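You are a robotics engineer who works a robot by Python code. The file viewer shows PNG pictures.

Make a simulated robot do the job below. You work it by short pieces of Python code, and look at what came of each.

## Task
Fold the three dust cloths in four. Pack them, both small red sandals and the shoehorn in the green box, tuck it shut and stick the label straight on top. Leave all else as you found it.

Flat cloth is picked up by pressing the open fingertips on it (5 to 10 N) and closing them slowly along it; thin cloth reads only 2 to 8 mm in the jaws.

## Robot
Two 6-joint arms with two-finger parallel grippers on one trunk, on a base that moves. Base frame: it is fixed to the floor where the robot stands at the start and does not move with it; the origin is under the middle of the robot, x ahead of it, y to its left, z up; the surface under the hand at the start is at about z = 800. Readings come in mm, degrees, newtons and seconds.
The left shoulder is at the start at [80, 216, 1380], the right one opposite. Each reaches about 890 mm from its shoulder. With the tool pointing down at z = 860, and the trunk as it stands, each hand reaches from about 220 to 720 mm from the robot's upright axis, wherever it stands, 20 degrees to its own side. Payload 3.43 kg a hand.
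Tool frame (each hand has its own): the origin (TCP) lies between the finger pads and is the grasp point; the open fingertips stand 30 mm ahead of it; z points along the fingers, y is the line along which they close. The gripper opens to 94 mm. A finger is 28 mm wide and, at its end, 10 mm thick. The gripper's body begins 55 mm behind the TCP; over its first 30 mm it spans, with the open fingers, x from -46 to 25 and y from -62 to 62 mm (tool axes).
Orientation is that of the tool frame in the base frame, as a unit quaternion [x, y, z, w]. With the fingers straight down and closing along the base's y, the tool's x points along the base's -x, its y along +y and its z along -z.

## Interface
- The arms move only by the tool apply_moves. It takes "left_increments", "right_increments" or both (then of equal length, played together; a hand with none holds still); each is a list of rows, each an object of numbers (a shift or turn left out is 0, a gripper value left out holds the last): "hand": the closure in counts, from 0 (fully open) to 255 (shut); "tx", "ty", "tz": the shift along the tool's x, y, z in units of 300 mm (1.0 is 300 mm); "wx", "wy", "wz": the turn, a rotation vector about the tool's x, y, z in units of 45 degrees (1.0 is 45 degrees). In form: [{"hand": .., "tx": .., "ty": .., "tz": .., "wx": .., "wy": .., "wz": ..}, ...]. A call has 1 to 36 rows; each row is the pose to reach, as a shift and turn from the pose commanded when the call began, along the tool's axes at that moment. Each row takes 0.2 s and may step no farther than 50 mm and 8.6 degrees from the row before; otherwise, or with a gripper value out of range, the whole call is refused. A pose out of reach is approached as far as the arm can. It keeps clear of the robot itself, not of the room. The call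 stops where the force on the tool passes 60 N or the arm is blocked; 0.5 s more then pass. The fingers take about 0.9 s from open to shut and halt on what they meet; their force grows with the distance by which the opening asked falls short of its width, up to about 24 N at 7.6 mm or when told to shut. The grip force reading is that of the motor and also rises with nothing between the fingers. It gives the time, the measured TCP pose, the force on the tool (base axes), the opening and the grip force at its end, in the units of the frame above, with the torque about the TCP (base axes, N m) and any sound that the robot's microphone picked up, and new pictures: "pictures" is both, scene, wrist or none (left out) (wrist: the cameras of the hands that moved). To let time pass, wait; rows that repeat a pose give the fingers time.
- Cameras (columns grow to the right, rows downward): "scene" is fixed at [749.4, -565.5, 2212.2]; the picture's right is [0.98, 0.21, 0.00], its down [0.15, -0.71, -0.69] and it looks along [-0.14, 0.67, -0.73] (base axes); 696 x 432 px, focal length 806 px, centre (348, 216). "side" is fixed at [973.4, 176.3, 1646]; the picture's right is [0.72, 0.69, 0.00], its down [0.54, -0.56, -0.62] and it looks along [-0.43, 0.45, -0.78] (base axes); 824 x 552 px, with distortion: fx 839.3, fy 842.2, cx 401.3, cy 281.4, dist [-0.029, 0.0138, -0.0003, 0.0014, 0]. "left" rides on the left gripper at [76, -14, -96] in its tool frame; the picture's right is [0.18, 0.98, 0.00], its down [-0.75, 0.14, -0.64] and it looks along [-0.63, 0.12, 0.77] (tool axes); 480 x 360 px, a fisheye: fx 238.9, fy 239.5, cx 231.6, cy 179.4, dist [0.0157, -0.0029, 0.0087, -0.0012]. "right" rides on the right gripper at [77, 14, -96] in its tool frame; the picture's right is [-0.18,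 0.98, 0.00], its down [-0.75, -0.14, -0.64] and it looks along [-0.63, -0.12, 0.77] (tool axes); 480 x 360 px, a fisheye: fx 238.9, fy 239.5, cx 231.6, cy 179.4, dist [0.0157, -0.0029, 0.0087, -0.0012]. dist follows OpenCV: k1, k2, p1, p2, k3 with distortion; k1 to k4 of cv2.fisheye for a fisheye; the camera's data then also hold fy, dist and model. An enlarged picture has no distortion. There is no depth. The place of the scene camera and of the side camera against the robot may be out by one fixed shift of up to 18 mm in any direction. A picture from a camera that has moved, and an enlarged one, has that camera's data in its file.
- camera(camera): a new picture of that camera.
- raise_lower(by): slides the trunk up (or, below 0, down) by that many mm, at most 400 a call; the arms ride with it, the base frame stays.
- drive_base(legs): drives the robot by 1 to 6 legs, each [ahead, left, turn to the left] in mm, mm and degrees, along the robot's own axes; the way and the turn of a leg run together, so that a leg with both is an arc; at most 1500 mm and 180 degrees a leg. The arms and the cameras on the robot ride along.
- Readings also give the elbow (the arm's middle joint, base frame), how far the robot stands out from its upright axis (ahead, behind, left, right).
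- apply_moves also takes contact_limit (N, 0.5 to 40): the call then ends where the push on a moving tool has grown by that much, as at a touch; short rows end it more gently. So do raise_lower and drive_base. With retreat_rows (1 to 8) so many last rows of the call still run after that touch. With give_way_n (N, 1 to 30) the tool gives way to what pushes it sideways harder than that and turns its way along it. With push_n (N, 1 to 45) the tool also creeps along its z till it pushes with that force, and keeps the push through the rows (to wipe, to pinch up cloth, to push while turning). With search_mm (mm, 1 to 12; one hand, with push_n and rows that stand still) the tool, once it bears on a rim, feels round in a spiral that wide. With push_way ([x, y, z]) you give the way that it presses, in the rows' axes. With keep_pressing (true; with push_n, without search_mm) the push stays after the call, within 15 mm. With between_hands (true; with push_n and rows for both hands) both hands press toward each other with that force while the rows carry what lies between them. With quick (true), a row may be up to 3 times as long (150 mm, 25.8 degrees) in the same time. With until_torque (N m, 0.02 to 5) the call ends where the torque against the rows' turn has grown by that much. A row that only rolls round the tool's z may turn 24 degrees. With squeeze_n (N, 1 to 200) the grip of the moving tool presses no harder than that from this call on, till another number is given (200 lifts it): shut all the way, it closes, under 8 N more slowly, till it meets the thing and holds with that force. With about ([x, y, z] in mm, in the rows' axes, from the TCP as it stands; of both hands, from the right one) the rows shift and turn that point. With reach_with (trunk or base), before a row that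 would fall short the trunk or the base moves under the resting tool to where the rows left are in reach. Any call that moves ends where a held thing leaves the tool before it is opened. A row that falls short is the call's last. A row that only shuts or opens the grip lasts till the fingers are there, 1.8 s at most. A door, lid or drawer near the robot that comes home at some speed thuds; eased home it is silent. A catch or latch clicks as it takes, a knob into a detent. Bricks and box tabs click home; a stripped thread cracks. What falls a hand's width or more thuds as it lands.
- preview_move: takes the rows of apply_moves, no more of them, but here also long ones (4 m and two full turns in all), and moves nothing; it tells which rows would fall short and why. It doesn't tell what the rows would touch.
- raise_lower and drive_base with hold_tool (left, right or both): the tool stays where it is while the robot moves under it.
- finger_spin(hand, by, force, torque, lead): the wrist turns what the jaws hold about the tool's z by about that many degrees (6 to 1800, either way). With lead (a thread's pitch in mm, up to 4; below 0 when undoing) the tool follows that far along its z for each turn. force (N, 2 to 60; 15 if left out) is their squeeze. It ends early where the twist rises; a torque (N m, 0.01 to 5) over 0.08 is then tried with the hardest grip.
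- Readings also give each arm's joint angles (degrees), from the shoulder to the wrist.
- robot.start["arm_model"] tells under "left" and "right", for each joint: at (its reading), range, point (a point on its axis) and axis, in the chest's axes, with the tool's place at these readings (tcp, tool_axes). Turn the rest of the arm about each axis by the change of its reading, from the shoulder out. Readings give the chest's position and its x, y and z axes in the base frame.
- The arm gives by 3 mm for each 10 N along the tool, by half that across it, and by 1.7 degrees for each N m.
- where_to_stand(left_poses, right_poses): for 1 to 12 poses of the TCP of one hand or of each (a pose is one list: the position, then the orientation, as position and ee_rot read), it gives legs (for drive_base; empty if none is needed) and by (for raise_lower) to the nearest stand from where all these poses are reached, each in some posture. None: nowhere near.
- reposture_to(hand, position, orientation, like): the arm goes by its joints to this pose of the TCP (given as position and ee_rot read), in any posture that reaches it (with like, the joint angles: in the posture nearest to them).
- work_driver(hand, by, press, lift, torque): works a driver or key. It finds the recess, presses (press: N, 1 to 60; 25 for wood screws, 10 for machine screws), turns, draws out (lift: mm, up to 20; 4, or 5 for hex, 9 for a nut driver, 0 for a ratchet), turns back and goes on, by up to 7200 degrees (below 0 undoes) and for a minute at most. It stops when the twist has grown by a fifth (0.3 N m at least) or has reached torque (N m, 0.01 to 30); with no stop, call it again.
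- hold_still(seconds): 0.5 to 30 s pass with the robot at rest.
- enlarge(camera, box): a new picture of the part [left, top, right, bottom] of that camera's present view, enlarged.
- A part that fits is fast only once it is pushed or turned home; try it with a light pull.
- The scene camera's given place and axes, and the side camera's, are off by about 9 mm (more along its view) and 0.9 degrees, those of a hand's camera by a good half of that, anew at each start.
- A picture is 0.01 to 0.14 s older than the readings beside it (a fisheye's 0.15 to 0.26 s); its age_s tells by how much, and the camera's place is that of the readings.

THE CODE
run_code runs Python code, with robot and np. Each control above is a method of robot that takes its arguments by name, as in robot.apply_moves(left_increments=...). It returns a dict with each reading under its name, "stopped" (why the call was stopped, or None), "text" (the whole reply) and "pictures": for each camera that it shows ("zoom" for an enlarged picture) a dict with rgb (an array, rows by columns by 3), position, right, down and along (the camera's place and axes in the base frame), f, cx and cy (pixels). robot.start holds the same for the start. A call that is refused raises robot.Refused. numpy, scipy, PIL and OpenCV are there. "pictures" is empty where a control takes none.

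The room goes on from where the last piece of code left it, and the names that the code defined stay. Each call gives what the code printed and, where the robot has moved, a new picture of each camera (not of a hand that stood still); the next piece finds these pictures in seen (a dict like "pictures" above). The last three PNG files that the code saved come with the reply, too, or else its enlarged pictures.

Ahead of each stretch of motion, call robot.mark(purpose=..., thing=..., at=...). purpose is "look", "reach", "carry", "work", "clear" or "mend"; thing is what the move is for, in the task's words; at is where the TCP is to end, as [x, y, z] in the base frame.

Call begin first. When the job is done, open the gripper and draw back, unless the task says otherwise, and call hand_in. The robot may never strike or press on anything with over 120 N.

Request:
begin()

```text
The code runs in /workdir/runs/start0.
clock: 0.0
left_position: [242.2, 703.7, 911.9]
left_ee_rot: [0.0, 1.0, 0.001, 0.0]
left_force: [0.0, 0.0, 0.0]
left_wrist_torque: [0.0, 0.0, 0.0]
left_opening: 93.9
left_grip_force: 0.0
left_joint angles: [71.6, 26.9, 0.0, 77.5, 0.0, -104.4, -71.6]
left_elbow: [142.0, 403.0, 1074.0]
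right_position: [452.3, 88.4, 911.9]
right_ee_rot: [0.002, 1.0, 0.001, 0.0]
right_force: [0.0, 0.0, 0.0]
right_wrist_torque: [0.0, 0.0, 0.0]
right_opening: 93.9
right_grip_force: 0.0
right_joint angles: [-39.2, 21.4, 0.0, 86.3, 0.1, -107.6, 39.4]
right_elbow: [209.0, -110.0, 1056.0]
trunk travel left (down, up): [-711.0, 129.0]
robot x, y, heading: [1.9, 1.6, 0.0]
stands out: [500.0, 330.0, 760.0, 310.0]
chest position: [0.1, 0.1, 1379.8]
chest axes: [[1.0, 0.0, -0.0001], [0.0, 1.0, -0.0001], [0.0001, 0.0001, 1.0]]
at 0 s; pictures: scene, right, left, side
```

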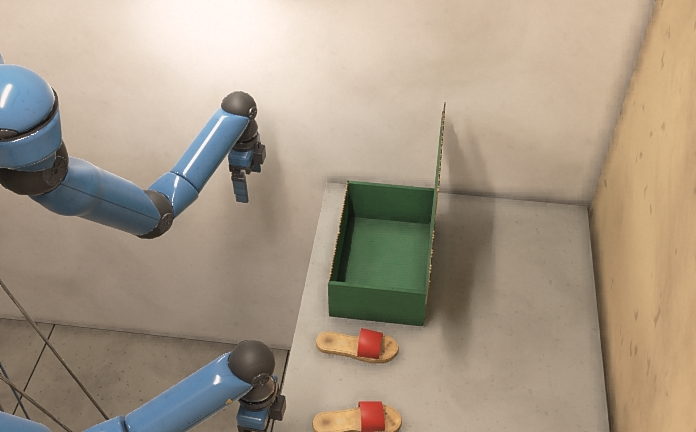

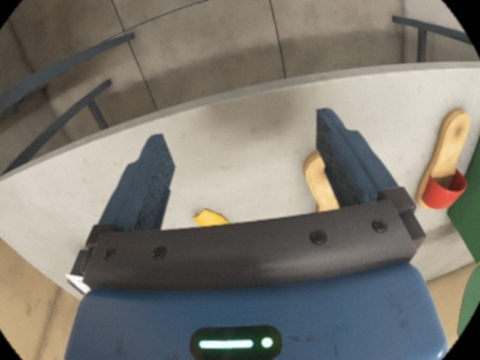

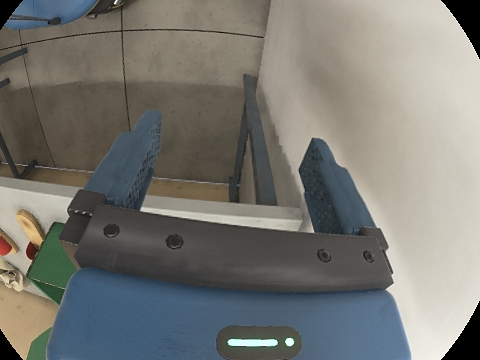

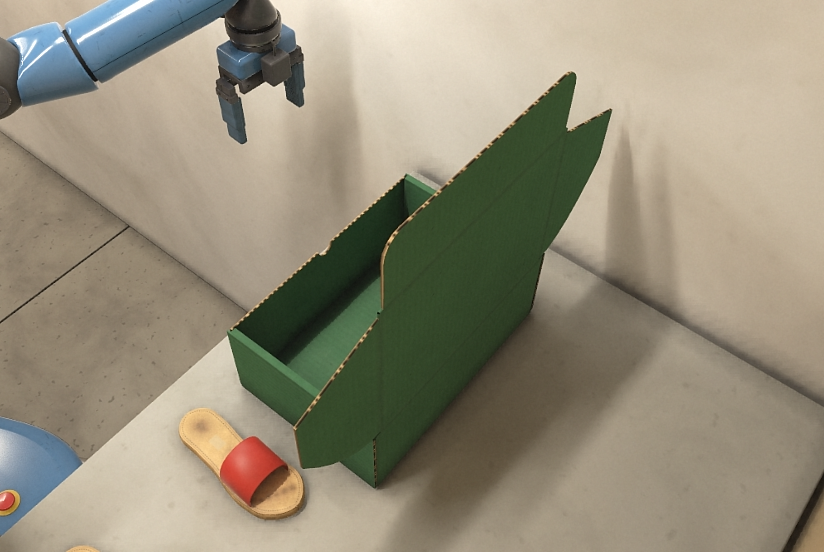

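```python
import numpy as np, json
s = robot.start
print(s.keys())
for k,v in s.items():
    if k not in ('pictures','text'):
        print(k, v)
for k,p in s['pictures'].items():
    print(k, {a:b for a,b in p.items() if a!='rgb'}, p['rgb'].shape)
print([m for m in dir(robot) if not m.startswith('_')])
```

```text
dict_keys(['stopped', 'text', 'clock', 'left_position', 'left_ee_rot', 'left_force', 'left_wrist_torque', 'left_opening', 'left_grip_force', 'left_joint angles', 'left_elbow', 'right_position', 'right_ee_rot', 'right_force', 'right_wrist_torque', 'right_opening', 'right_grip_force', 'right_joint angles', 'right_elbow', 'trunk travel left (down, up)', 'robot x, y, heading', 'stands out', 'chest position', 'chest axes', 'pictures', 'arm_model'])
stopped None
clock 0.0
left_position [242.2, 703.7, 911.9]
left_ee_rot [0.0, 1.0, 0.001, 0.0]
left_force [0.0, 0.0, 0.0]
left_wrist_torque [0.0, 0.0, 0.0]
left_opening 93.9
left_grip_force 0.0
left_joint angles [71.6, 26.9, 0.0, 77.5, 0.0, -104.4, -71.6]
left_elbow [142.0, 403.0, 1074.0]
right_position [452.3, 88.4, 911.9]
right_ee_rot [0.002, 1.0, 0.001, 0.0]
right_force [0.0, 0.0, 0.0]
right_wrist_torque [0.0, 0.0, 0.0]
right_opening 93.9
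right_grip_force 0.0
right_joint angles [-39.2, 21.4, 0.0, 86.3, 0.1, -107.6, 39.4]
right_elbow [209.0, -110.0, 1056.0]
trunk travel left (down, up) [-711.0, 129.0]
robot x, y, heading [1.9, 1.6, 0.0]
stands out [500.0, 330.0, 760.0, 310.0]
chest position [0.1, 0.1, 1379.8]
chest axes [[1.0, 0.0, -0.0001], [0.0, 1.0, -0.0001], [0.0001, 0.0001, 1.0]]
arm_model {'left': {'at': [71.61, 26.94, 0.0, 77.55, -0.04, -104.41, -71.62], 'range': [[-107.0, 107.0], [-66.0, 124.0], [0.0, 0.0], [2.0, 147.0], [-164.0, 164.0], [-115.0, 115.0], [-172.0, 172.0]], 'point': [[79.9, 215.5, 102.0], [79.9, 215.5, 0.1], [95.4, 262.3, -96.8], [142.1, 402.7, -306.2], [176.1, 504.8, -316.6], [242.1, 703.2, -262.5], [242.1, 703.3, -332.5]], 'axis': [[-0.0001, -0.0001, 1.0], [0.9489, -0.3156, 0.0001], [0.0, 0.0, 0.0], [0.9489, -0.3156, 0.0001], [-0.3055, -0.9187, -0.2503], [0.949, -0.3154, -0.0006], [0.0001, -0.0016, 1.0]], 'slides': [False, False, False, False, False, False, False], 'tcp': [242.1, 703.5, -467.5], 'tool_axes': [[-1.0, 0.0, 0.0001], [0.0, 1.0, 0.0016], [-0.0001, 0.0016, -1.0]]}, 'right': {'at': [-39.21, 21.36, 0.0, 86.33, 0.05, -107.6, 39.4], 'range': [[-107.0, 107.0], [-66.0, 124.0], [0.0, 0.0], [2.0, 147.0], [-164.0, 164.0], [-115.0, 115.0], [-172.0, 172.0]], 'point': [[79.9, -215.8, 102.0], [79.9, -215.8, 0.1], [110.6, -190.7, -101.2], [208.9, -110.5, -324.0], [292.6, -42.2, -328.3], [452.0, 87.9, -262.7], [452.1, 88.0, -332.7]], 'axis': [[0.0001, 0.0001, -1.0], [0.6322, -0.7748, 0.0], [0.0, 0.0, 0.0], [0.6322, -0.7748, 0.0], [0.7381, 0.6023, 0.304], [0.6324, -0.7746, -0.0009], [0.0008, 0.0018, -1.0]], 'slides': [False, False, False, False, False, False, False], 'tcp': [452.2, 88.3, -467.7], 'tool_axes': [[-1.0, 0.003, -0.0008], [0.003, 1.0, 0.0018], [0.0008, 0.0018, -1.0]]}}
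scene {'position': array([ 749.4, -565.5, 2212.2]), 'right': array([0.978 , 0.2086, 0.    ]), 'down': array([ 0.1515, -0.7102, -0.6875]), 'along': array([-0.1434,  0.6724, -0.7262]), 'f': 806.1, 'cx': 348.0, 'cy': 216.0, 'age_s': 0.1} (432, 696, 3)
right {'position': array([ 375.4,  103.2, 1008.4]), 'right': array([0.1855, 0.9827, 0.0029]), 'down': array([ 0.7528, -0.1441,  0.6423]), 'along': array([ 0.6315, -0.117 , -0.7664]), 'f': 238.9, 'cx': 231.6, 'cy': 179.4, 'fy': 239.5, 'dist': array([ 0.0157, -0.0029,  0.0087, -0.0012]), 'model': 'fisheye', 'age_s': 0.203} (360, 480, 3)
left {'position': array([ 166.3,  690.1, 1007.6]), 'right': array([-0.1856,  0.9826,  0.0025]), 'down': array([0.7534, 0.1406, 0.6424]), 'along': array([ 0.631 ,  0.1212, -0.7663]), 'f': 238.9, 'cx': 231.6, 'cy': 179.4, 'fy': 239.5, 'dist': array([ 0.0157, -0.0029,  0.0087, -0.0012]), 'model': 'fisheye', 'age_s': 0.203} (360, 480, 3)
side {'position': array([ 973.4,  176.3, 1646. ]), 'right': array([0.7227, 0.6911, 0.    ]), 'down': array([ 0.5395, -0.5642, -0.6249]), 'along': array([-0.4319,  0.4517, -0.7807]), 'f': 839.3, 'cx': 401.3, 'cy': 281.4, 'fy': 842.2, 'dist': array([-0.029 ,  0.0138, -0.0003,  0.0014,  0.    ]), 'model': 'radial', 'age_s': 0.047} (552, 824, 3)
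['Refused', 'start']
at 0 s; pictures: none, as the robot has not moved
```

```python
from PIL import Image
import cv2
def save(name, rgb, scale=1):
    im = Image.fromarray(np.asarray(rgb).astype(np.uint8))
    if scale!=1: im = im.resize((int(im.width*scale), int(im.height*scale)), Image.LANCZOS)
    im.save(name)
def zoom(cam, box, name=None):
    r = robot.enlarge(camera=cam, box=list(box))
    p = r['pictures']['zoom']
    if name: save(name, p['rgb'])
    return p
z1 = zoom('scene',[280,80,560,432],'z1.png'); print(z1['rgb'].shape, {a:b for a,b in z1.items() if a!='rgb'})
z2 = zoom('right',[0,0,480,360],'z2.png'); print(z2['rgb'].shape, {a:b for a,b in z2.items() if a!='rgb'})
z3 = zoom('left',[0,120,180,360],'z3.png'); print(z3['rgb'].shape, {a:b for a,b in z3.items() if a!='rgb'})
```

```text
(432, 696, 3) {'position': array([ 749.4, -565.5, 2212.2]), 'right': array([0.978 , 0.2086, 0.    ]), 'down': array([ 0.1515, -0.7102, -0.6875]), 'along': array([-0.1434,  0.6724, -0.7262]), 'f': 989.3, 'cx': 268.9, 'cy': 166.9, 'age_s': 0.1}
(480, 480, 3) {'position': array([ 375.4,  103.2, 1008.4]), 'right': array([0.1855, 0.9827, 0.0029]), 'down': array([ 0.7528, -0.1441,  0.6423]), 'along': array([ 0.6315, -0.117 , -0.7664]), 'f': 111.9, 'cx': 239.8, 'cy': 239.8, 'age_s': 0.203}
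(480, 480, 3) {'position': array([ 166.3,  690.1, 1007.6]), 'right': array([-0.1856,  0.9826,  0.0025]), 'down': array([0.7534, 0.1406, 0.6424]), 'along': array([ 0.631 ,  0.1212, -0.7663]), 'f': 190.8, 'cx': 409.0, 'cy': 70.6, 'age_s': 0.203}
at 0 s; pictures: z1.png, z2.png, z3.png
```

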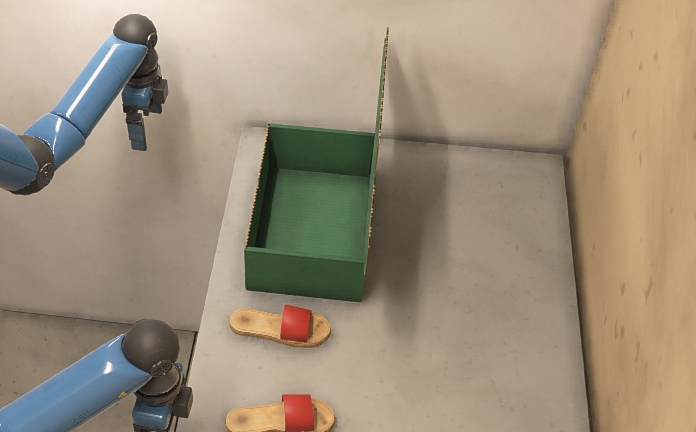

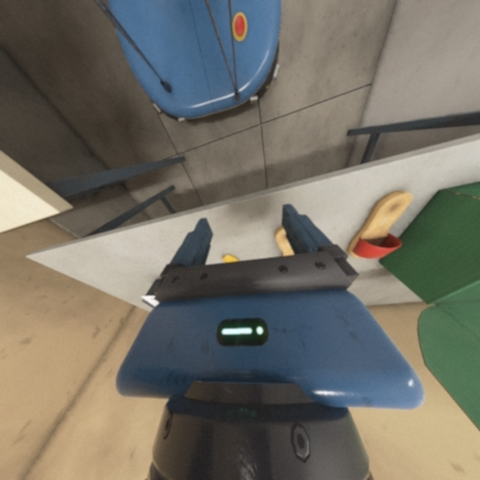

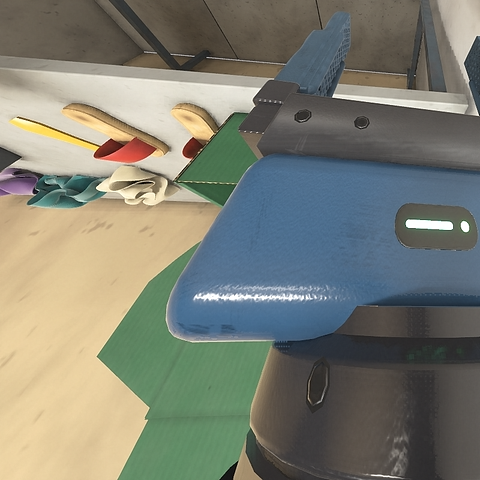

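```python
z1 = zoom('left',[0,200,70,310],'z1.png'); print(z1['rgb'].shape, {a:b for a,b in z1.items() if a!='rgb'})
z2 = zoom('right',[0,160,140,320],'z2.png'); print(z2['rgb'].shape, {a:b for a,b in z2.items() if a!='rgb'})
z3 = zoom('side',[200,50,640,500],'z3.png'); print(z3['rgb'].shape, {a:b for a,b in z3.items() if a!='rgb'})
```

```text
(480, 480, 3) {'position': array([ 166.3,  690.1, 1007.6]), 'right': array([-0.1856,  0.9826,  0.0025]), 'down': array([0.7534, 0.1406, 0.6424]), 'along': array([ 0.631 ,  0.1212, -0.7663]), 'f': 565.6, 'cx': 930.7, 'cy': -50.7, 'age_s': 0.203}
(480, 480, 3) {'position': array([ 375.4,  103.2, 1008.4]), 'right': array([0.1855, 0.9827, 0.0029]), 'down': array([ 0.7528, -0.1441,  0.6423]), 'along': array([ 0.6315, -0.117 , -0.7664]), 'f': 372.6, 'cx': 630.0, 'cy': 70.9, 'age_s': 0.203}
(549, 824, 3) {'position': array([ 973.4,  176.3, 1646. ]), 'right': array([0.7227, 0.6911, 0.    ]), 'down': array([ 0.5395, -0.5642, -0.6249]), 'along': array([-0.4319,  0.4517, -0.7807]), 'f': 1023.8, 'cx': 389.3, 'cy': 282.3, 'age_s': 0.047}
at 0 s; pictures: z1.png, z2.png, z3.png
```

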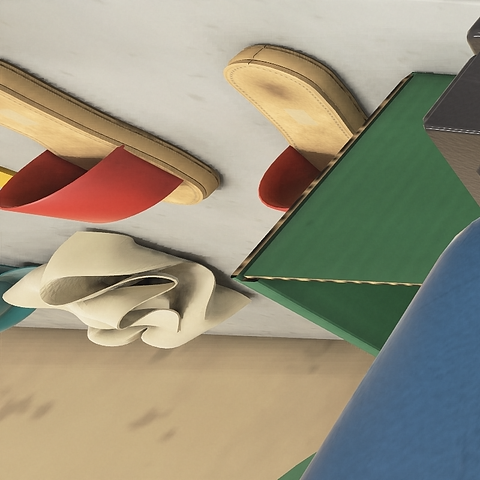

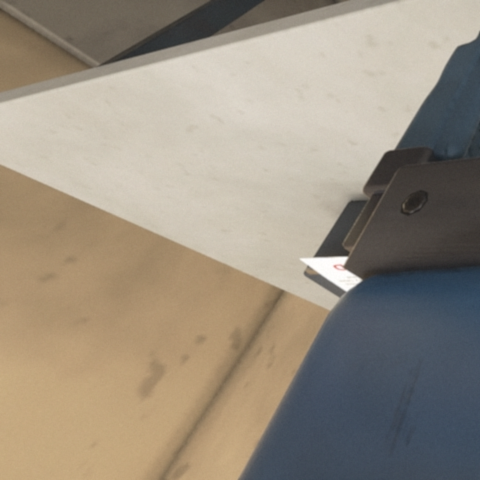

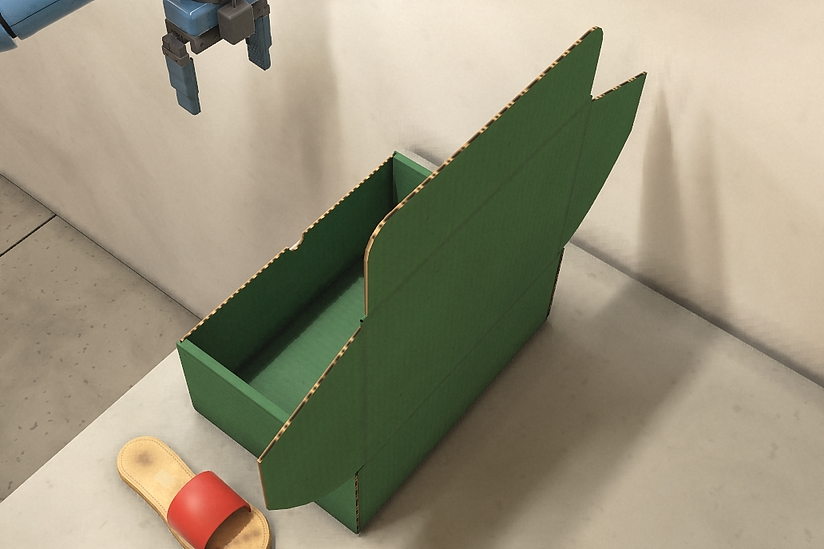

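```python
from scipy.spatial.transform import Rotation as Rot
np.set_printoptions(precision=1, suppress=True, linewidth=160)
def ray(p, uv):
    u,v = uv
    fx=p['f']; fy=p.get('fy',fx); cx=p['cx']; cy=p['cy']
    model=p.get('model')
    K=np.array([[fx,0,cx],[0,fy,cy],[0,0,1.]])
    if model=='fisheye':
        xd=(u-cx)/fx; yd=(v-cy)/fy; td=np.hypot(xd,yd); k=p['dist']; t=td
        for _ in range(20):
            f=t*(1+k[0]*t**2+k[1]*t**4+k[2]*t**6+k[3]*t**8)-td
            df=1+3*k[0]*t**2+5*k[1]*t**4+7*k[2]*t**6+9*k[3]*t**8
            t-=f/df
        s=np.sin(t)/td if td>1e-9 else 1
        d=np.array([xd*s,yd*s,np.cos(t)])
    elif model=='radial':
        q=cv2.undistortPoints(np.array([[[u,v]]],float),K,np.array(p['dist'],float))[0,0]
        d=np.array([q[0],q[1],1.])
    else:
        d=np.array([(u-cx)/fx,(v-cy)/fy,1.])
    D=d[0]*np.array(p['right'])+d[1]*np.array(p['down'])+d[2]*np.array(p['along'])
    return np.array(p['position'],float), D/np.linalg.norm(D)
def onz(p,uv,z=800.):
    o,d=ray(p,uv); return o+d*(z-o[2])/d[2]
def proj(p,P):
    P=np.atleast_2d(np.array(P,float))-np.array(p['position'])
    c=np.stack([P@np.array(p['right']),P@np.array(p['down']),P@np.array(p['along'])],1)
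    fx=p['f']; fy=p.get('fy',fx); model=p.get('model')
    if model=='fisheye':
        r=np.hypot(c[:,0],c[:,1]); t=np.arctan2(r,c[:,2]); k=p['dist']
        td=t*(1+k[0]*t**2+k[1]*t**4+k[2]*t**6+k[3]*t**8); s=td/np.maximum(r,1e-9)
        x=c[:,0]*s; y=c[:,1]*s
    else:
        x=c[:,0]/c[:,2]; y=c[:,1]/c[:,2]
        if model=='radial':
            k1,k2,p1,p2,k3=p['dist']; r2=x*x+y*y; g=1+k1*r2+k2*r2**2+k3*r2**3
            x,y=x*g+2*p1*x*y+p2*(r2+2*x*x), y*g+p1*(r2+2*y*y)+2*p2*x*y
    return np.squeeze(np.stack([fx*x+p['cx'],fy*y+p['cy']],1))
def tri(*obs):
    A=np.zeros((3,3)); b=np.zeros(3); rs=[]
    for p,uv in obs:
        o,d=ray(p,uv); M=np.eye(3)-np.outer(d,d); A+=M; b+=M@o; rs.append((o,M))
    X=np.linalg.solve(A,b)
    return X, np.array([np.linalg.norm(M@(X-o)) for o,M in rs])
P0=robot.start['pictures']; sc=P0['scene']; sd=P0['side']
print('table corners', onz(sc,(326,181)), onz(sc,(590,205)), onz(sc,(283,390)), onz(sc,(608,430)))
print('box bottom near', onz(sc,(329,316)), onz(sc,(423,325)), onz(sd,(241,386)), onz(sd,(377,487)), onz(sd,(532,310)))
print('box top fr', tri((sc,(328,283)),(sd,(228,332))))
print('box top fl', tri((sc,(347,181)),(sd,(407,175))))
print('box top br', tri((sc,(427,293)),(sd,(375,438))))
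print('box top bl', tri((sc,(435,189)),(sd,(544,252))))
print('sandal1', onz(sc,(316,340),815), onz(sc,(398,349),815), onz(sd,(186,413),815), onz(sd,(296,512),815))
print('sandal2', onz(sc,(313,423),815), onz(sc,(402,421),815))
print('cream', onz(z1,(130,290),820))
print('label', onz(z2,(302,259),850), 'table corner', onz(z2,(0,130)), onz(z2,(330,308)))
pr=P0['right']; pl=P0['left']
print('table edge R', [onz(pr,uv) for uv in [(0,182),(100,135),(240,97),(400,70),(470,68)]])
print('shoehorn', onz(pr,(207,215),805))
```

```text
table corners [391.1 849.1 800. ] [1041.2  901.7  800. ] [443.3 245.5 800. ] [1079.3  291.   800. ]
box bottom near [492.4 442.8 800. ] [694.4 461.6 800. ] [477.6 421.8 800. ] [682.5 442.3 800. ] [655.8 746.1 800. ]
box top fr (array([501.1, 413.7, 946.6]), array([3.3, 3.3]))
box top fl (array([476.5, 706.9, 946.5]), array([4., 4.]))
box top br (array([697.6, 429.3, 950.3]), array([1.3, 1.3]))
box top bl (array([674. , 713.8, 957.2]), array([2.6, 2.6]))
sandal1 [482.5 366.4 815. ] [653.3 380.  815. ] [468.9 351.5 815. ] [646.4 359.3 815. ]
sandal2 [521.9 178.9 815. ] [688.4 218.8 815. ]
cream [826.6 109.4 820. ]
label [ 677.5 -272.5  850. ] table corner [ 511.5 -457.6  800. ] [ 931.8 -475.6  800. ]
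table edge R [array([ 480.2, -308.3,  800. ]), array([458.6, -57.3, 800. ]), array([452.6,  97. , 800. ]), array([439.8, 261.5, 800. ]), array([434.1, 373.6, 800. ])]
shoehorn [595.5  30.1 805. ]
at 0 s; pictures: none, as the robot has not moved
```

```python
from scipy.spatial.transform import Slerp
from scipy.optimize import least_squares
AM=robot.start['arm_model']
ST=dict(robot.start)
def upd(r):
    for k,v in r.items():
        if k not in('pictures',): ST[k]=v
    return r
def fk_chest(h,q,full=False):
    m=AM[h]; R=np.eye(3); t=np.zeros(3); pts=[]
    for i in range(7):
        a=np.array(m['axis'][i]); p=np.array(m['point'][i]); pts.append(R@p+t)
        if np.linalg.norm(a)<.5: continue
        Ri=Rot.from_rotvec(a/np.linalg.norm(a)*np.radians(q[i]-m['at'][i])).as_matrix()
        t=t+R@(p-Ri@p); R=R@Ri
    T=np.array(m['tool_axes']).T
    if full: return R@np.array(m['tcp'])+t, R@T, np.array(pts)
    return R@np.array(m['tcp'])+t, R@T
def chest():
    return np.array(ST['chest position']), np.array(ST['chest axes']).T
def ik(h,p,R,q0=None,ch=None):
    cp,cR=ch if ch is not None else chest()
    pc=cR.T@(np.array(p)-cp); Rc=cR.T@R
    q0=np.array(ST[h+'_joint angles'] if q0 is None else q0,float); idx=[0,1,3,4,5,6]
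    rg=np.array(AM[h]['range'])[idx]
    def f(x):
        q=np.zeros(7); q[idx]=x; a,B=fk_chest(h,q)
        return np.r_[a-pc, 300*Rot.from_matrix(B@Rc.T).as_rotvec()]
    s=least_squares(f,np.clip(q0[idx],rg[:,0]+.01,rg[:,1]-.01),bounds=(rg[:,0],rg[:,1]),xtol=1e-5,ftol=1e-6,max_nfev=60)
    q=np.zeros(7); q[idx]=s.x
    return q, float(np.linalg.norm(s.fun))
def mkch(x,y,hd,z):
    return np.array([x,y,z],float), Rot.from_euler('z',hd,degrees=True).as_matrix()
RD=np.diag([-1.,1,-1])
def ori(yaw=0,pitch=0,roll=0):
    # yaw about base z; pitch>0: fingers swing toward the yawed +x; roll>0: fingers swing toward yawed +y
    return Rot.from_euler('z',yaw,degrees=True).as_matrix()@Rot.from_euler('y',-pitch,degrees=True).as_matrix()@Rot.from_euler('x',roll,degrees=True).as_matrix()@RD
def pos(h): return np.array(ST[h+'_position'],float)
def rot(h): return Rot.from_quat(ST[h+'_ee_rot']).as_matrix()
for tz in (1380,1500,1250):
  for p,pi in [((500,0,1150),0),((500,0,1150),20),((550,0,1100),15),((600,0,1100),15),((830,0,830),0),((750,0,830),0),((450,0,830),0),((500,0,1200),30)]:
    q,e=ik('right',p,ori(0,pi),ch=mkch(0,0,0,tz)); print(tz,p,pi,q,round(e,1))
zb=robot.enlarge(camera='right',box=[0,0,480,360])['pictures']['zoom']
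print('base front', onz(zb,(200,115),250), onz(zb,(200,115),150), onz(zb,(130,70),250), onz(zb,(278,50),250))
print('legs', onz(zb,(183,158),0), onz(zb,(350,131),0), onz(zb,(172,188),0))
```

```text
1380 (500, 0, 1150) 0 [ -27.2   29.4    0.   101.9   -0.  -115.    27.2] 132.3
1380 (500, 0, 1150) 20 [ -31.7   23.7    0.   118.1  -13.3 -115.    22.7] 66.1
1380 (550, 0, 1100) 15 [ -27.3   29.8    0.   103.1   -8.1 -115.    22.6] 34.2
1380 (600, 0, 1100) 15 [ -24.8   37.4    0.    92.7   -7.  -115.    20.9] 10.9
1380 (830, 0, 830) 0 [-16.   58.6   0.   12.5  -0.  -58.   16. ] 146.4
1380 (750, 0, 830) 0 [-17.8  57.    0.   12.5  -0.  -61.4  17.8] 86.2
1380 (450, 0, 830) 0 [-30.2  11.5   0.   85.6  -0.  -97.1  30.2] 0.0
1380 (500, 0, 1200) 30 [ -34.5   25.9    0.   124.4  -20.9 -115.    19.1] 58.9
1500 (500, 0, 1150) 0 [ -27.2   23.8    0.    97.6   -0.  -115.    27.2] 53.8
1500 (500, 0, 1150) 20 [ -31.6   17.6    0.   112.6  -11.2 -112.6   25.7] 0.0
1500 (550, 0, 1100) 15 [ -27.3   22.5    0.    96.    -7.1 -105.    24.7] 0.0
1500 (600, 0, 1100) 15 [ -24.8   29.3    0.    84.9   -6.3 -100.4   22.9] 0.0
1500 (830, 0, 830) 0 [-16.   51.1   0.   12.5  -0.  -47.9  16. ] 199.2
1500 (750, 0, 830) 0 [-17.8  48.9   0.   12.5  -0.  -49.9  17.8] 141.7
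1500 (450, 0, 830) 0 [-30.2  15.9   0.   57.4  -0.  -73.3  30.2] 0.0
1500 (500, 0, 1200) 30 [ -34.2   17.5    0.   120.6  -17.6 -111.7   23.8] 0.0
1250 (500, 0, 1150) 0 [ -27.2   44.3    0.    94.6   -0.  -115.    27.2] 207.4
1250 (500, 0, 1150) 20 [ -32.9   34.4    0.   117.8  -18.1 -115.    18.9] 140.2
1250 (550, 0, 1100) 15 [ -27.6   39.6    0.   102.7  -10.3 -115.    20.6] 108.8
1250 (600, 0, 1100) 15 [ -24.9   49.1    0.    88.4   -8.4 -115.    19.5] 80.5
1250 (830, 0, 830) 0 [-16.   67.8   0.   12.5  -0.  -69.7  16. ] 105.9
1250 (750, 0, 830) 0 [-17.8  66.8   0.   12.5  -0.  -74.8  17.8] 43.7
1250 (450, 0, 830) 0 [ -30.2   14.4    0.   103.    -0.  -115.    30.2] 19.0
1250 (500, 0, 1200) 30 [ -36.6   39.     0.   121.4  -28.5 -115.    13.3] 126.3
base front [235.3 -53.1 250. ] [216.8 -73.7 150. ] [  74.1 -271.9  250. ] [137.4 292.5 250. ]
legs [ 364.8 -312.8    0. ] [435.1 823.1   0. ] [ 536.9 -507.9    0. ]
at 0 s; pictures: 008_zoom.png
```

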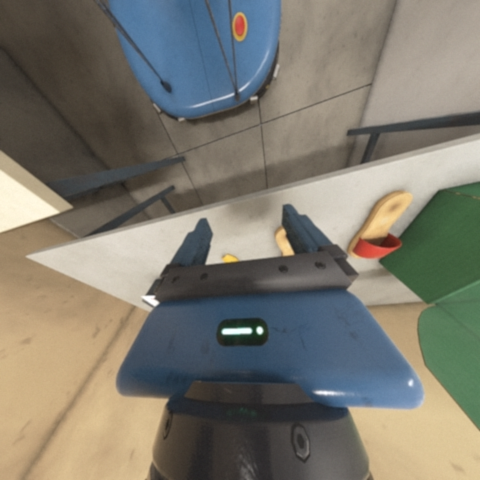

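```python
GR={'left':0,'right':0}
def rows_from(h, poses):
    p0=pos(h); R0=rot(h); rows=[]
    for p,R,g in poses:
        t=R0.T@(np.array(p,float)-p0)/300.; w=Rot.from_matrix(R0.T@R).as_rotvec()/np.radians(45)
        d=dict(tx=float(t[0]),ty=float(t[1]),tz=float(t[2]),wx=float(w[0]),wy=float(w[1]),wz=float(w[2]))
        if g is not None: d['hand']=int(round(g))
        rows.append(d)
    return rows
def dense(h, wps, blend=40., start=None):
    # wps: list of (p,R or None,g or None); returns a finely sampled path with rounded corners and its waypoint parameter
    p,R,g=(pos(h),rot(h),GR[h]) if start is None else start
    Ps=[np.array(p,float)]; Rs=[R]; Gs=[g]
    for w in wps:
        w=tuple(w)+(None,)*(3-len(w))
        Ps.append(Ps[-1] if w[0] is None else np.array(w[0],float)); Rs.append(Rs[-1] if w[1] is None else w[1]); Gs.append(Gs[-1] if w[2] is None else w[2])
    n=len(Ps)-1; s=np.linspace(0,n,100*n+1); Ps=np.array(Ps)
    P=np.stack([np.interp(s,np.arange(n+1),Ps[:,i]) for i in range(3)],1)
    for k in range(1,n):
        la=np.linalg.norm(Ps[k]-Ps[k-1]); lb=np.linalg.norm(Ps[k+1]-Ps[k])
        if min(la,lb)<1 or blend<=0: continue
        fa=min(.5,blend/la); fb=min(.5,blend/lb)
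        A=Ps[k]+(Ps[k-1]-Ps[k])*fa; B=Ps[k]+(Ps[k+1]-Ps[k])*fb
        m=(s>=k-fa)&(s<=k+fb); ss=s[m]
        u=np.where(ss<k,.5*(ss-(k-fa))/fa,.5+.5*(ss-k)/fb)[:,None]
        P[m]=(1-u)**2*A+2*u*(1-u)*Ps[k]+u**2*B
    RR=Slerp(np.arange(n+1),Rot.from_matrix(np.array(Rs)))(s)
    G=np.interp(s,np.arange(n+1),Gs)
    return P,RR,G
def plan(L=None,R=None,step=42.,ang=7.5,blend=40.,ease=True,gstep=60.):
    D={}
    if L: D['left']=dense('left',L,blend)
    if R: D['right']=dense('right',R,blend)
    n=max(len(d[0]) for d in D.values()); assert all(len(d[0])==n for d in D.values())
    c=np.zeros(n-1)
    for P,RR,G in D.values():
        c=np.maximum(c,np.linalg.norm(np.diff(P,axis=0),axis=1)/step)
        c=np.maximum(c,np.degrees((RR[:-1].inv()*RR[1:]).magnitude())/ang)
        c=np.maximum(c,np.abs(np.diff(G))/gstep)
    C=np.r_[0,np.cumsum(c+1e-9)]; tot=C[-1]
    if ease and tot>1.2:
        N=int(np.ceil(tot+1.0)); w=np.ones(N); w[0]=w[-1]=.5
    else:
        N=max(1,int(np.ceil(tot))); w=np.ones(N)
    u=np.cumsum(w)/w.sum()*tot; fi=np.interp(u,C,np.arange(n))
    out={}
    for h,(P,RR,G) in D.items():
        sl=Slerp(np.arange(n),RR)(np.clip(fi,0,n-1)).as_matrix()
        out[h]=[(np.array([np.interp(f,np.arange(n),P[:,i]) for i in range(3)]),sl[j],float(np.interp(f,np.arange(n),G))) for j,f in enumerate(fi)]
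    return out
def check(pl,ch=None,verbose=True):
    ok=True
    for h,ps in pl.items():
        q=np.array(ST[h+'_joint angles']); worst=0; qs=[]
        for p,R,g in ps:
            q,e=ik(h,p,R,q,ch); worst=max(worst,e); qs.append(q)
        qs=np.array(qs)
        if verbose: print(h,len(ps),'rows; worst ik err',round(worst,1),'\n   qmin',qs.min(0),'qmax',qs.max(0),'\n   qend',q)
        ok&=worst<3
    return ok
def brief(r):
    print('t=%.1f stopped=%s'%(r.get('clock',0),r['stopped']))
    for h in('left','right'):
        if h+'_position' in r: print(' ',h,r[h+'_position'],'F',r.get(h+'_force'),'open',r.get(h+'_opening'),'grip',r.get(h+'_grip_force'))
    for k in r:
        if 'sound' in k or 'heard' in k: print('  ',k,r[k])
def run(pl,hold=0,quiet=False,**kw):
    pl={h:list(ps)+[ps[-1]]*hold for h,ps in pl.items()}
    n=len(next(iter(pl.values()))); i=0
    while i<n:
        j=n if n-i<=36 else i+min(36,(n-i+1)//2)
        a={h+'_increments':rows_from(h,ps[i:j]) for h,ps in pl.items()}
        r=upd(robot.apply_moves(**a,**kw))
        for h,ps in pl.items(): GR[h]=ps[j-1][2] if ps[j-1][2] is not None else GR[h]
        if r['stopped']: break
        i=j
    if not quiet: brief(r)
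    return r
def preview(pl):
    r=robot.preview_move(**{h+'_increments':rows_from(h,ps[:36]) for h,ps in pl.items()}); print(r['text']); return r
def cam(c): 
    r=robot.camera(camera=c); return r['pictures'][c]
print('other table corner', onz(zb,(72,208),800), onz(zb,(0,150),800), onz(zb,(0,228),800))
pl=plan(L=[((300,480,1010),ori(-10,20)),((440,240,1080),ori(-15,35))],R=[((500,20,1000),ori(0,15)),((560,-70,1080),ori(0,25))],blend=120)
check(pl); preview(pl)
```

```text
other table corner [ 405.9 -235.6  800. ] [ 315.5 -237.7  800. ] [ 413.7 -444.3  800. ]
left 14 rows; worst ik err 24.4 
   qmin [  12.5   -4.8    0.    83.2    1.6 -115.   -71.4] qmax [  71.1   24.3    0.   144.    24.3 -107.   -17.3] 
   qend [  12.5   -0.9    0.   143.8   16.4 -110.3  -17.3]
right 14 rows; worst ik err 0.0 
   qmin [ -38.7   19.     0.    88.2   -9.6 -112.8   15. ] qmax [ -20.3   22.8    0.   113.9   -0.7 -108.1   38.7] 
   qend [ -20.3   22.8    0.   113.9   -9.2 -112.8   15. ]
left hand would fall short: row 4, 5, 6, 7, 8, 9, 10, 11, 12, 13, 14 (row 4: joint 5 at its end (1 is at the shoulder); short by 41.0 mm and 4.0 degrees; another posture of the arm reaches the last pose; with reach_with the robot looks for a place from which the rows are in reach)
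at 0 s; pictures: scene, side
```

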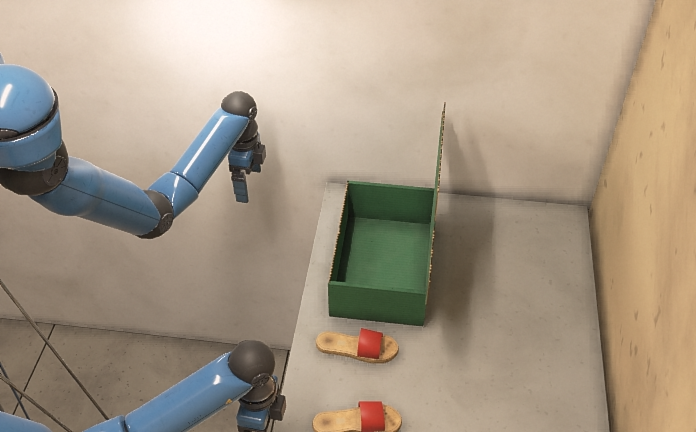

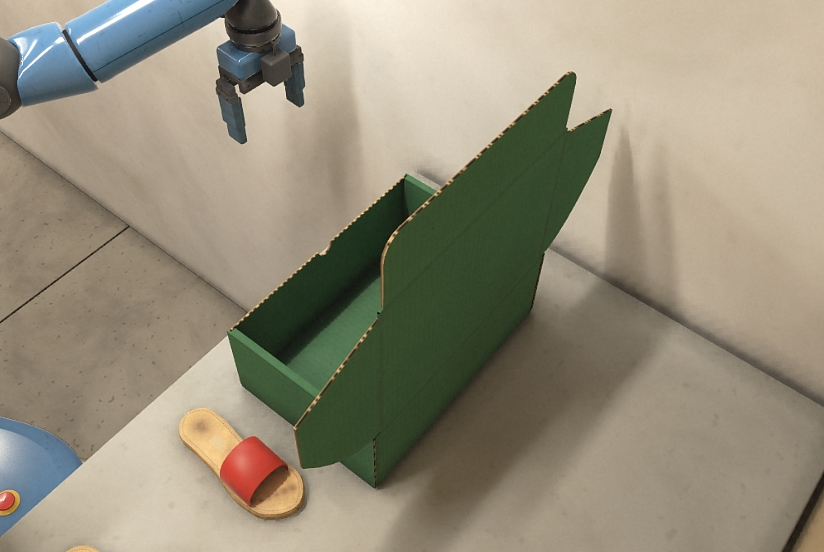

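```python
pl=plan(L=[((400,570,1000),ori(0,22)),((540,240,1060),ori(-10,30))],R=[((500,20,1000),ori(0,15)),((560,-70,1080),ori(0,25))],blend=120)
if check(pl):
    robot.mark(purpose='reach',thing='dust cloths',at=[560,-70,1080])
    r=run(pl)
```

```text
left 15 rows; worst ik err 0.0 
   qmin [   6.7    9.6    0.    81.1    2.  -110.7  -69.8] qmax [  70.4   25.6    0.   124.8   19.2 -105.9  -12. ] 
   qend [   6.7   12.5    0.   123.6    8.6 -107.   -12. ]
right 15 rows; worst ik err 0.0 
   qmin [ -38.6   18.9    0.    88.4   -9.6 -112.8   15. ] qmax [ -20.3   22.8    0.   113.9   -0.8 -108.2   38.6] 
   qend [ -20.3   22.8    0.   113.9   -9.2 -112.8   15. ]
t=3.5 stopped=None
  left [540.1, 239.5, 1060.1] F [1.6, 1.4, 0.9] open 93.9 grip 0.1
  right [560.2, -70.2, 1079.7] F [-0.3, -0.6, -1.9] open 93.9 grip 0.0
at 4 s; pictures: scene, right, left, side
```

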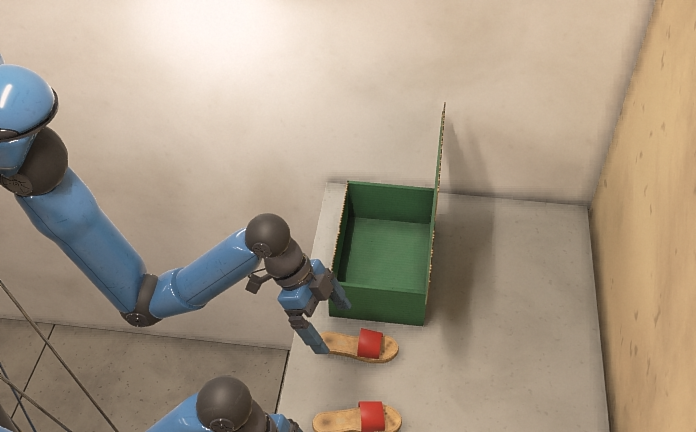

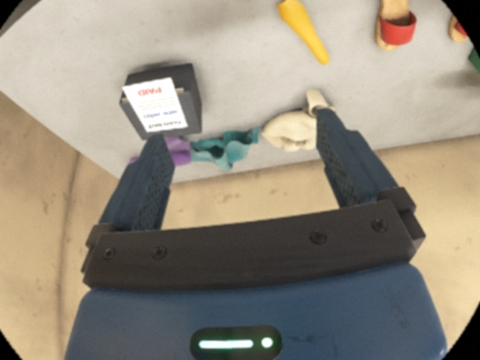

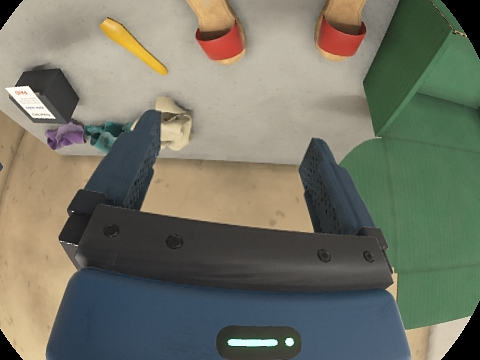

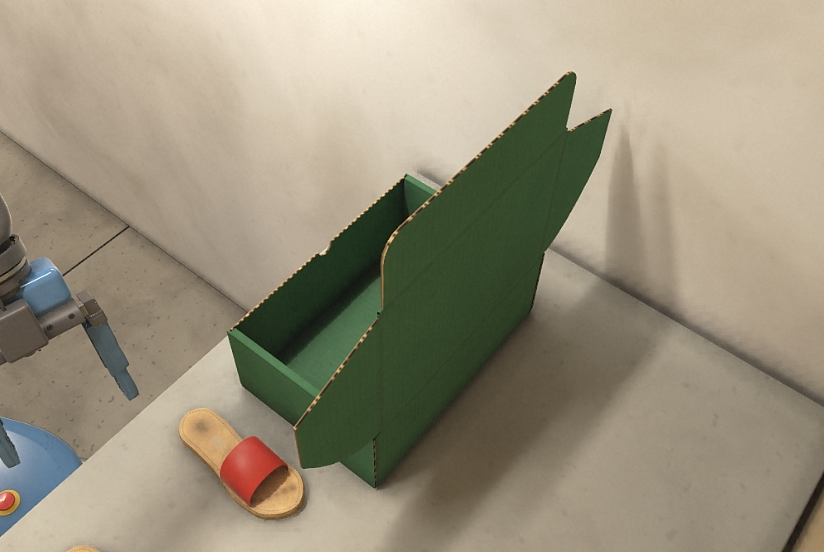

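```python
def topview(ps, xr, yr, z=800., res=1., grid=50, name=None):
    # image: up = +x, left = +y ; ps: list of pictures, later ones overlay
    xs=np.arange(xr[1],xr[0],-res); ys=np.arange(yr[1],yr[0],-res)
    X,Y=np.meshgrid(xs,ys,indexing='ij'); P=np.stack([X.ravel(),Y.ravel(),np.full(X.size,z)],1)
    out=np.zeros(X.shape+(3,),np.uint8)
    for p in (ps if isinstance(ps,list) else [ps]):
        uv=proj(p,P).reshape(X.shape+(2,)).astype(np.float32); img=np.asarray(p['rgb']).astype(np.uint8)
        front=((P-p['position'])@p['along']).reshape(X.shape)>0
        m=(uv[...,0]>=1)&(uv[...,0]<img.shape[1]-2)&(uv[...,1]>=1)&(uv[...,1]<img.shape[0]-2)&front
        w=cv2.remap(img,uv[...,0],uv[...,1],cv2.INTER_CUBIC); out[m]=w[m]
    raw=out.copy()
    if grid:
        ov=out.copy()
        for x in np.arange(np.ceil(xr[0]/grid)*grid,xr[1],grid):
            r=int(round((xr[1]-x)/res)); cv2.line(ov,(0,r),(out.shape[1],r),(0,0,255),1)
        for y in np.arange(np.ceil(yr[0]/grid)*grid,yr[1],grid):
            c=int(round((yr[1]-y)/res)); cv2.line(ov,(c,0),(c,out.shape[0]),(0,0,255),1)
        out=cv2.addWeighted(out,.8,ov,.2,0)
        for x in np.arange(np.ceil(xr[0]/grid)*grid,xr[1],grid):
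            cv2.putText(out,str(int(x)),(2,int((xr[1]-x)/res)-2),0,.4,(255,0,0),1,cv2.LINE_AA)
        for y in np.arange(np.ceil(yr[0]/grid)*grid,yr[1],grid):
            cv2.putText(out,str(int(y)),(int((yr[1]-y)/res)+2,12),0,.4,(255,0,0),1,cv2.LINE_AA)
    if name: save(name,out)
    return raw
def tiles(c, box=(0,0,480,260), n=(4,2)):
    out=[cam(c)]; w=(box[2]-box[0])/n[0]; h=(box[3]-box[1])/n[1]
    for i in range(n[0]):
        for j in range(n[1]):
            out.append(zoom(c,[int(box[0]+i*w),int(box[1]+j*h),int(box[0]+(i+1)*w),int(box[1]+(j+1)*h)]))
    return out
tR=tiles('right'); tL=tiles('left')
topview(tR,(430,1160),(-520,480),name='a.png'); topview(tL,(430,1160),(-520,480),name='b.png')
zc=zoom('right',[110,50,350,190],'c.png')
```

```text
at 4 s; pictures: a.png, b.png, c.png
```

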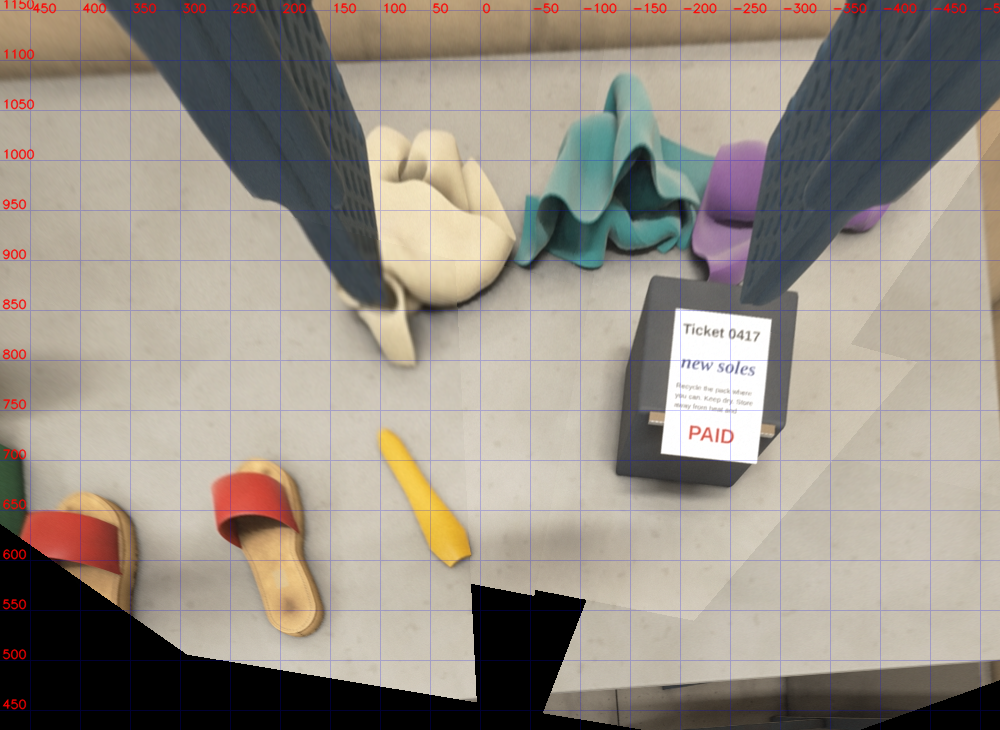

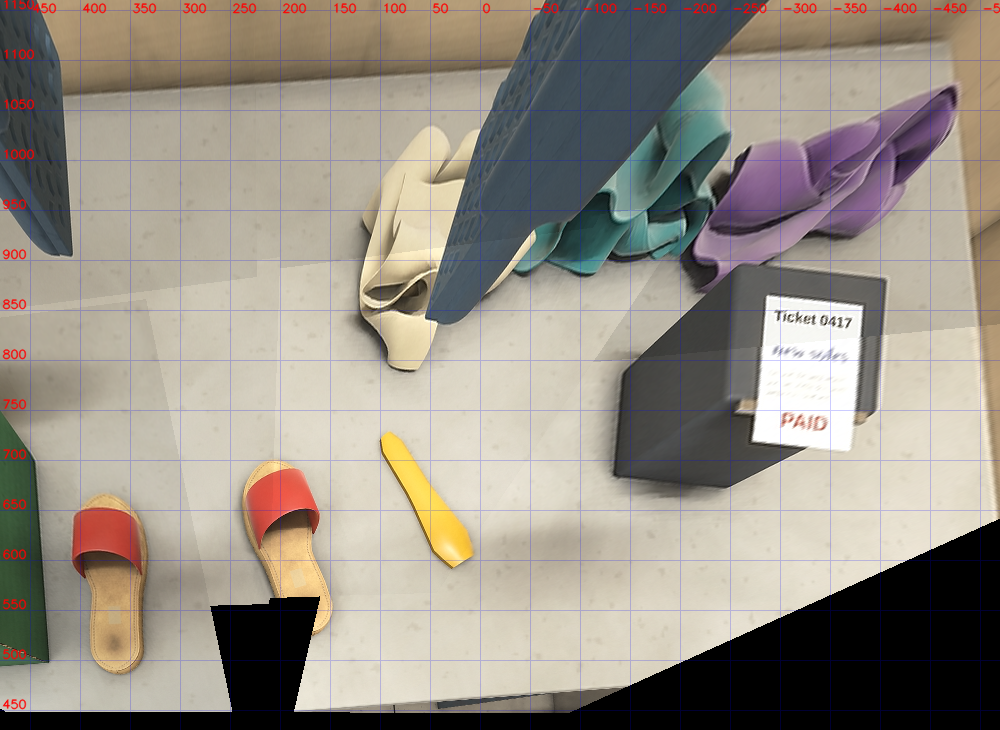

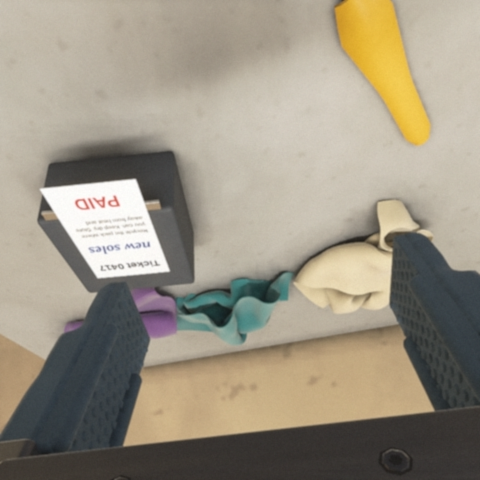

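```python
A_R=cam('right'); A_L=cam('left'); A_sc=cam('scene'); A_sd=cam('side')
def sheet(ps,name,cols=2):
    ims=[np.asarray(p['rgb'] if isinstance(p,dict) else p).astype(np.uint8) for p in ps]
    H=max(i.shape[0] for i in ims); W=max(i.shape[1] for i in ims); rws=(len(ims)+cols-1)//cols
    o=np.zeros((H*rws,W*cols,3),np.uint8)
    for k,i in enumerate(ims): o[(k//cols)*H:(k//cols)*H+i.shape[0],(k%cols)*W:(k%cols)*W+i.shape[1]]=i
    save(name,o)
c1=zoom('right',[255,80,335,160]); c2=zoom('right',[185,110,265,190]); c3=zoom('left',[125,85,205,165]); c4=zoom('left',[40,100,130,180])
sheet([c1['rgb'][::-1,::-1],c2['rgb'][::-1,::-1],c3['rgb'][::-1,::-1],c4['rgb'][::-1,::-1]],'a.png')
b1=zoom('left',[300,0,480,200]); b2=zoom('left',[320,130,480,350])
sheet([b1,b2],'b.png')
b3=zoom('scene',[300,90,480,340],'c.png')
```

```text
at 4 s; pictures: a.png, b.png, c.png
```

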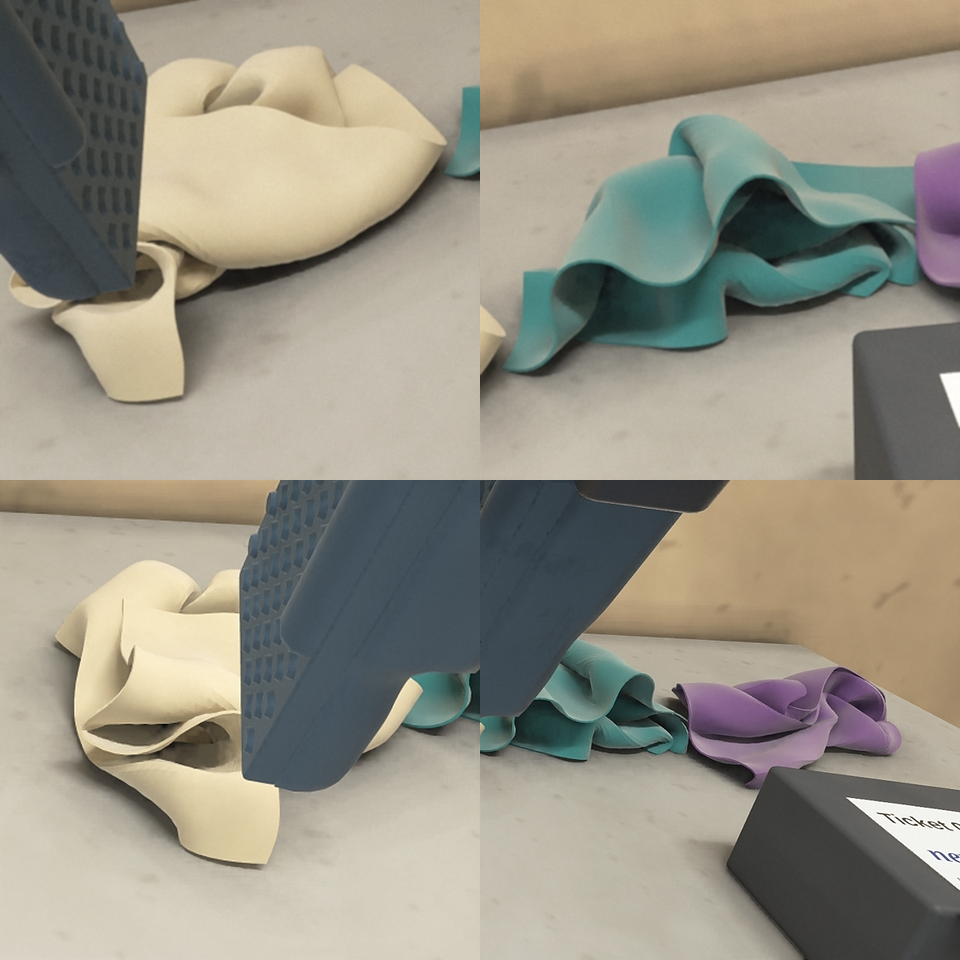

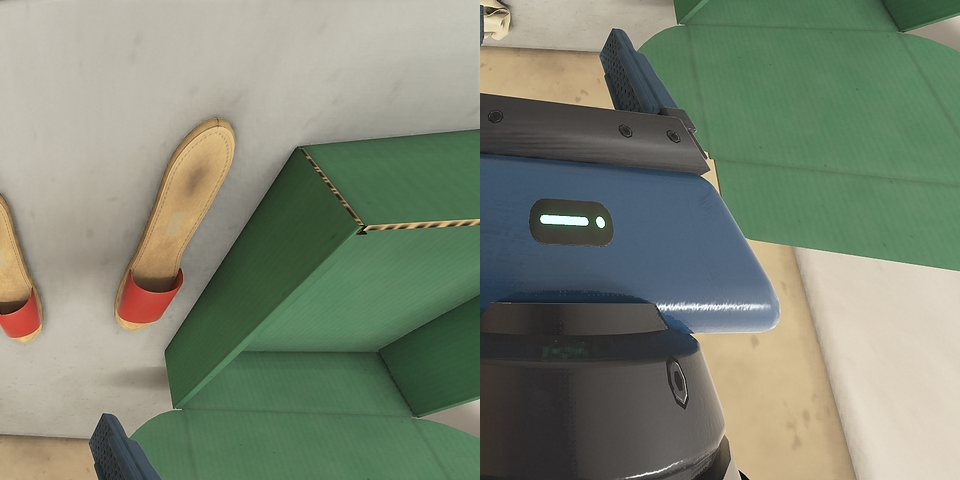

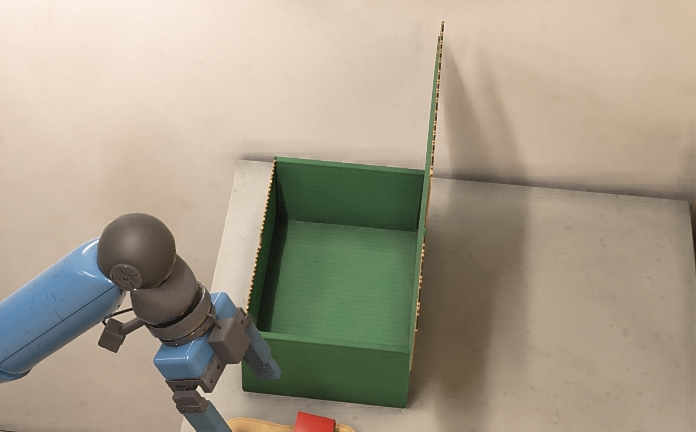

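```python
s1=zoom('scene',[290,260,450,370]); s2=zoom('scene',[320,90,470,230])
d1=zoom('side',[160,300,420,530]); d2=zoom('side',[370,50,650,330])
sheet([s1,s2],'a.png',cols=1); save('b.png',d1['rgb']); save('c.png',d2['rgb'])
print(s1['rgb'].shape,d1['rgb'].shape)
```

```text
(432, 696, 3) (549, 824, 3)
at 4 s; pictures: a.png, b.png, c.png
```

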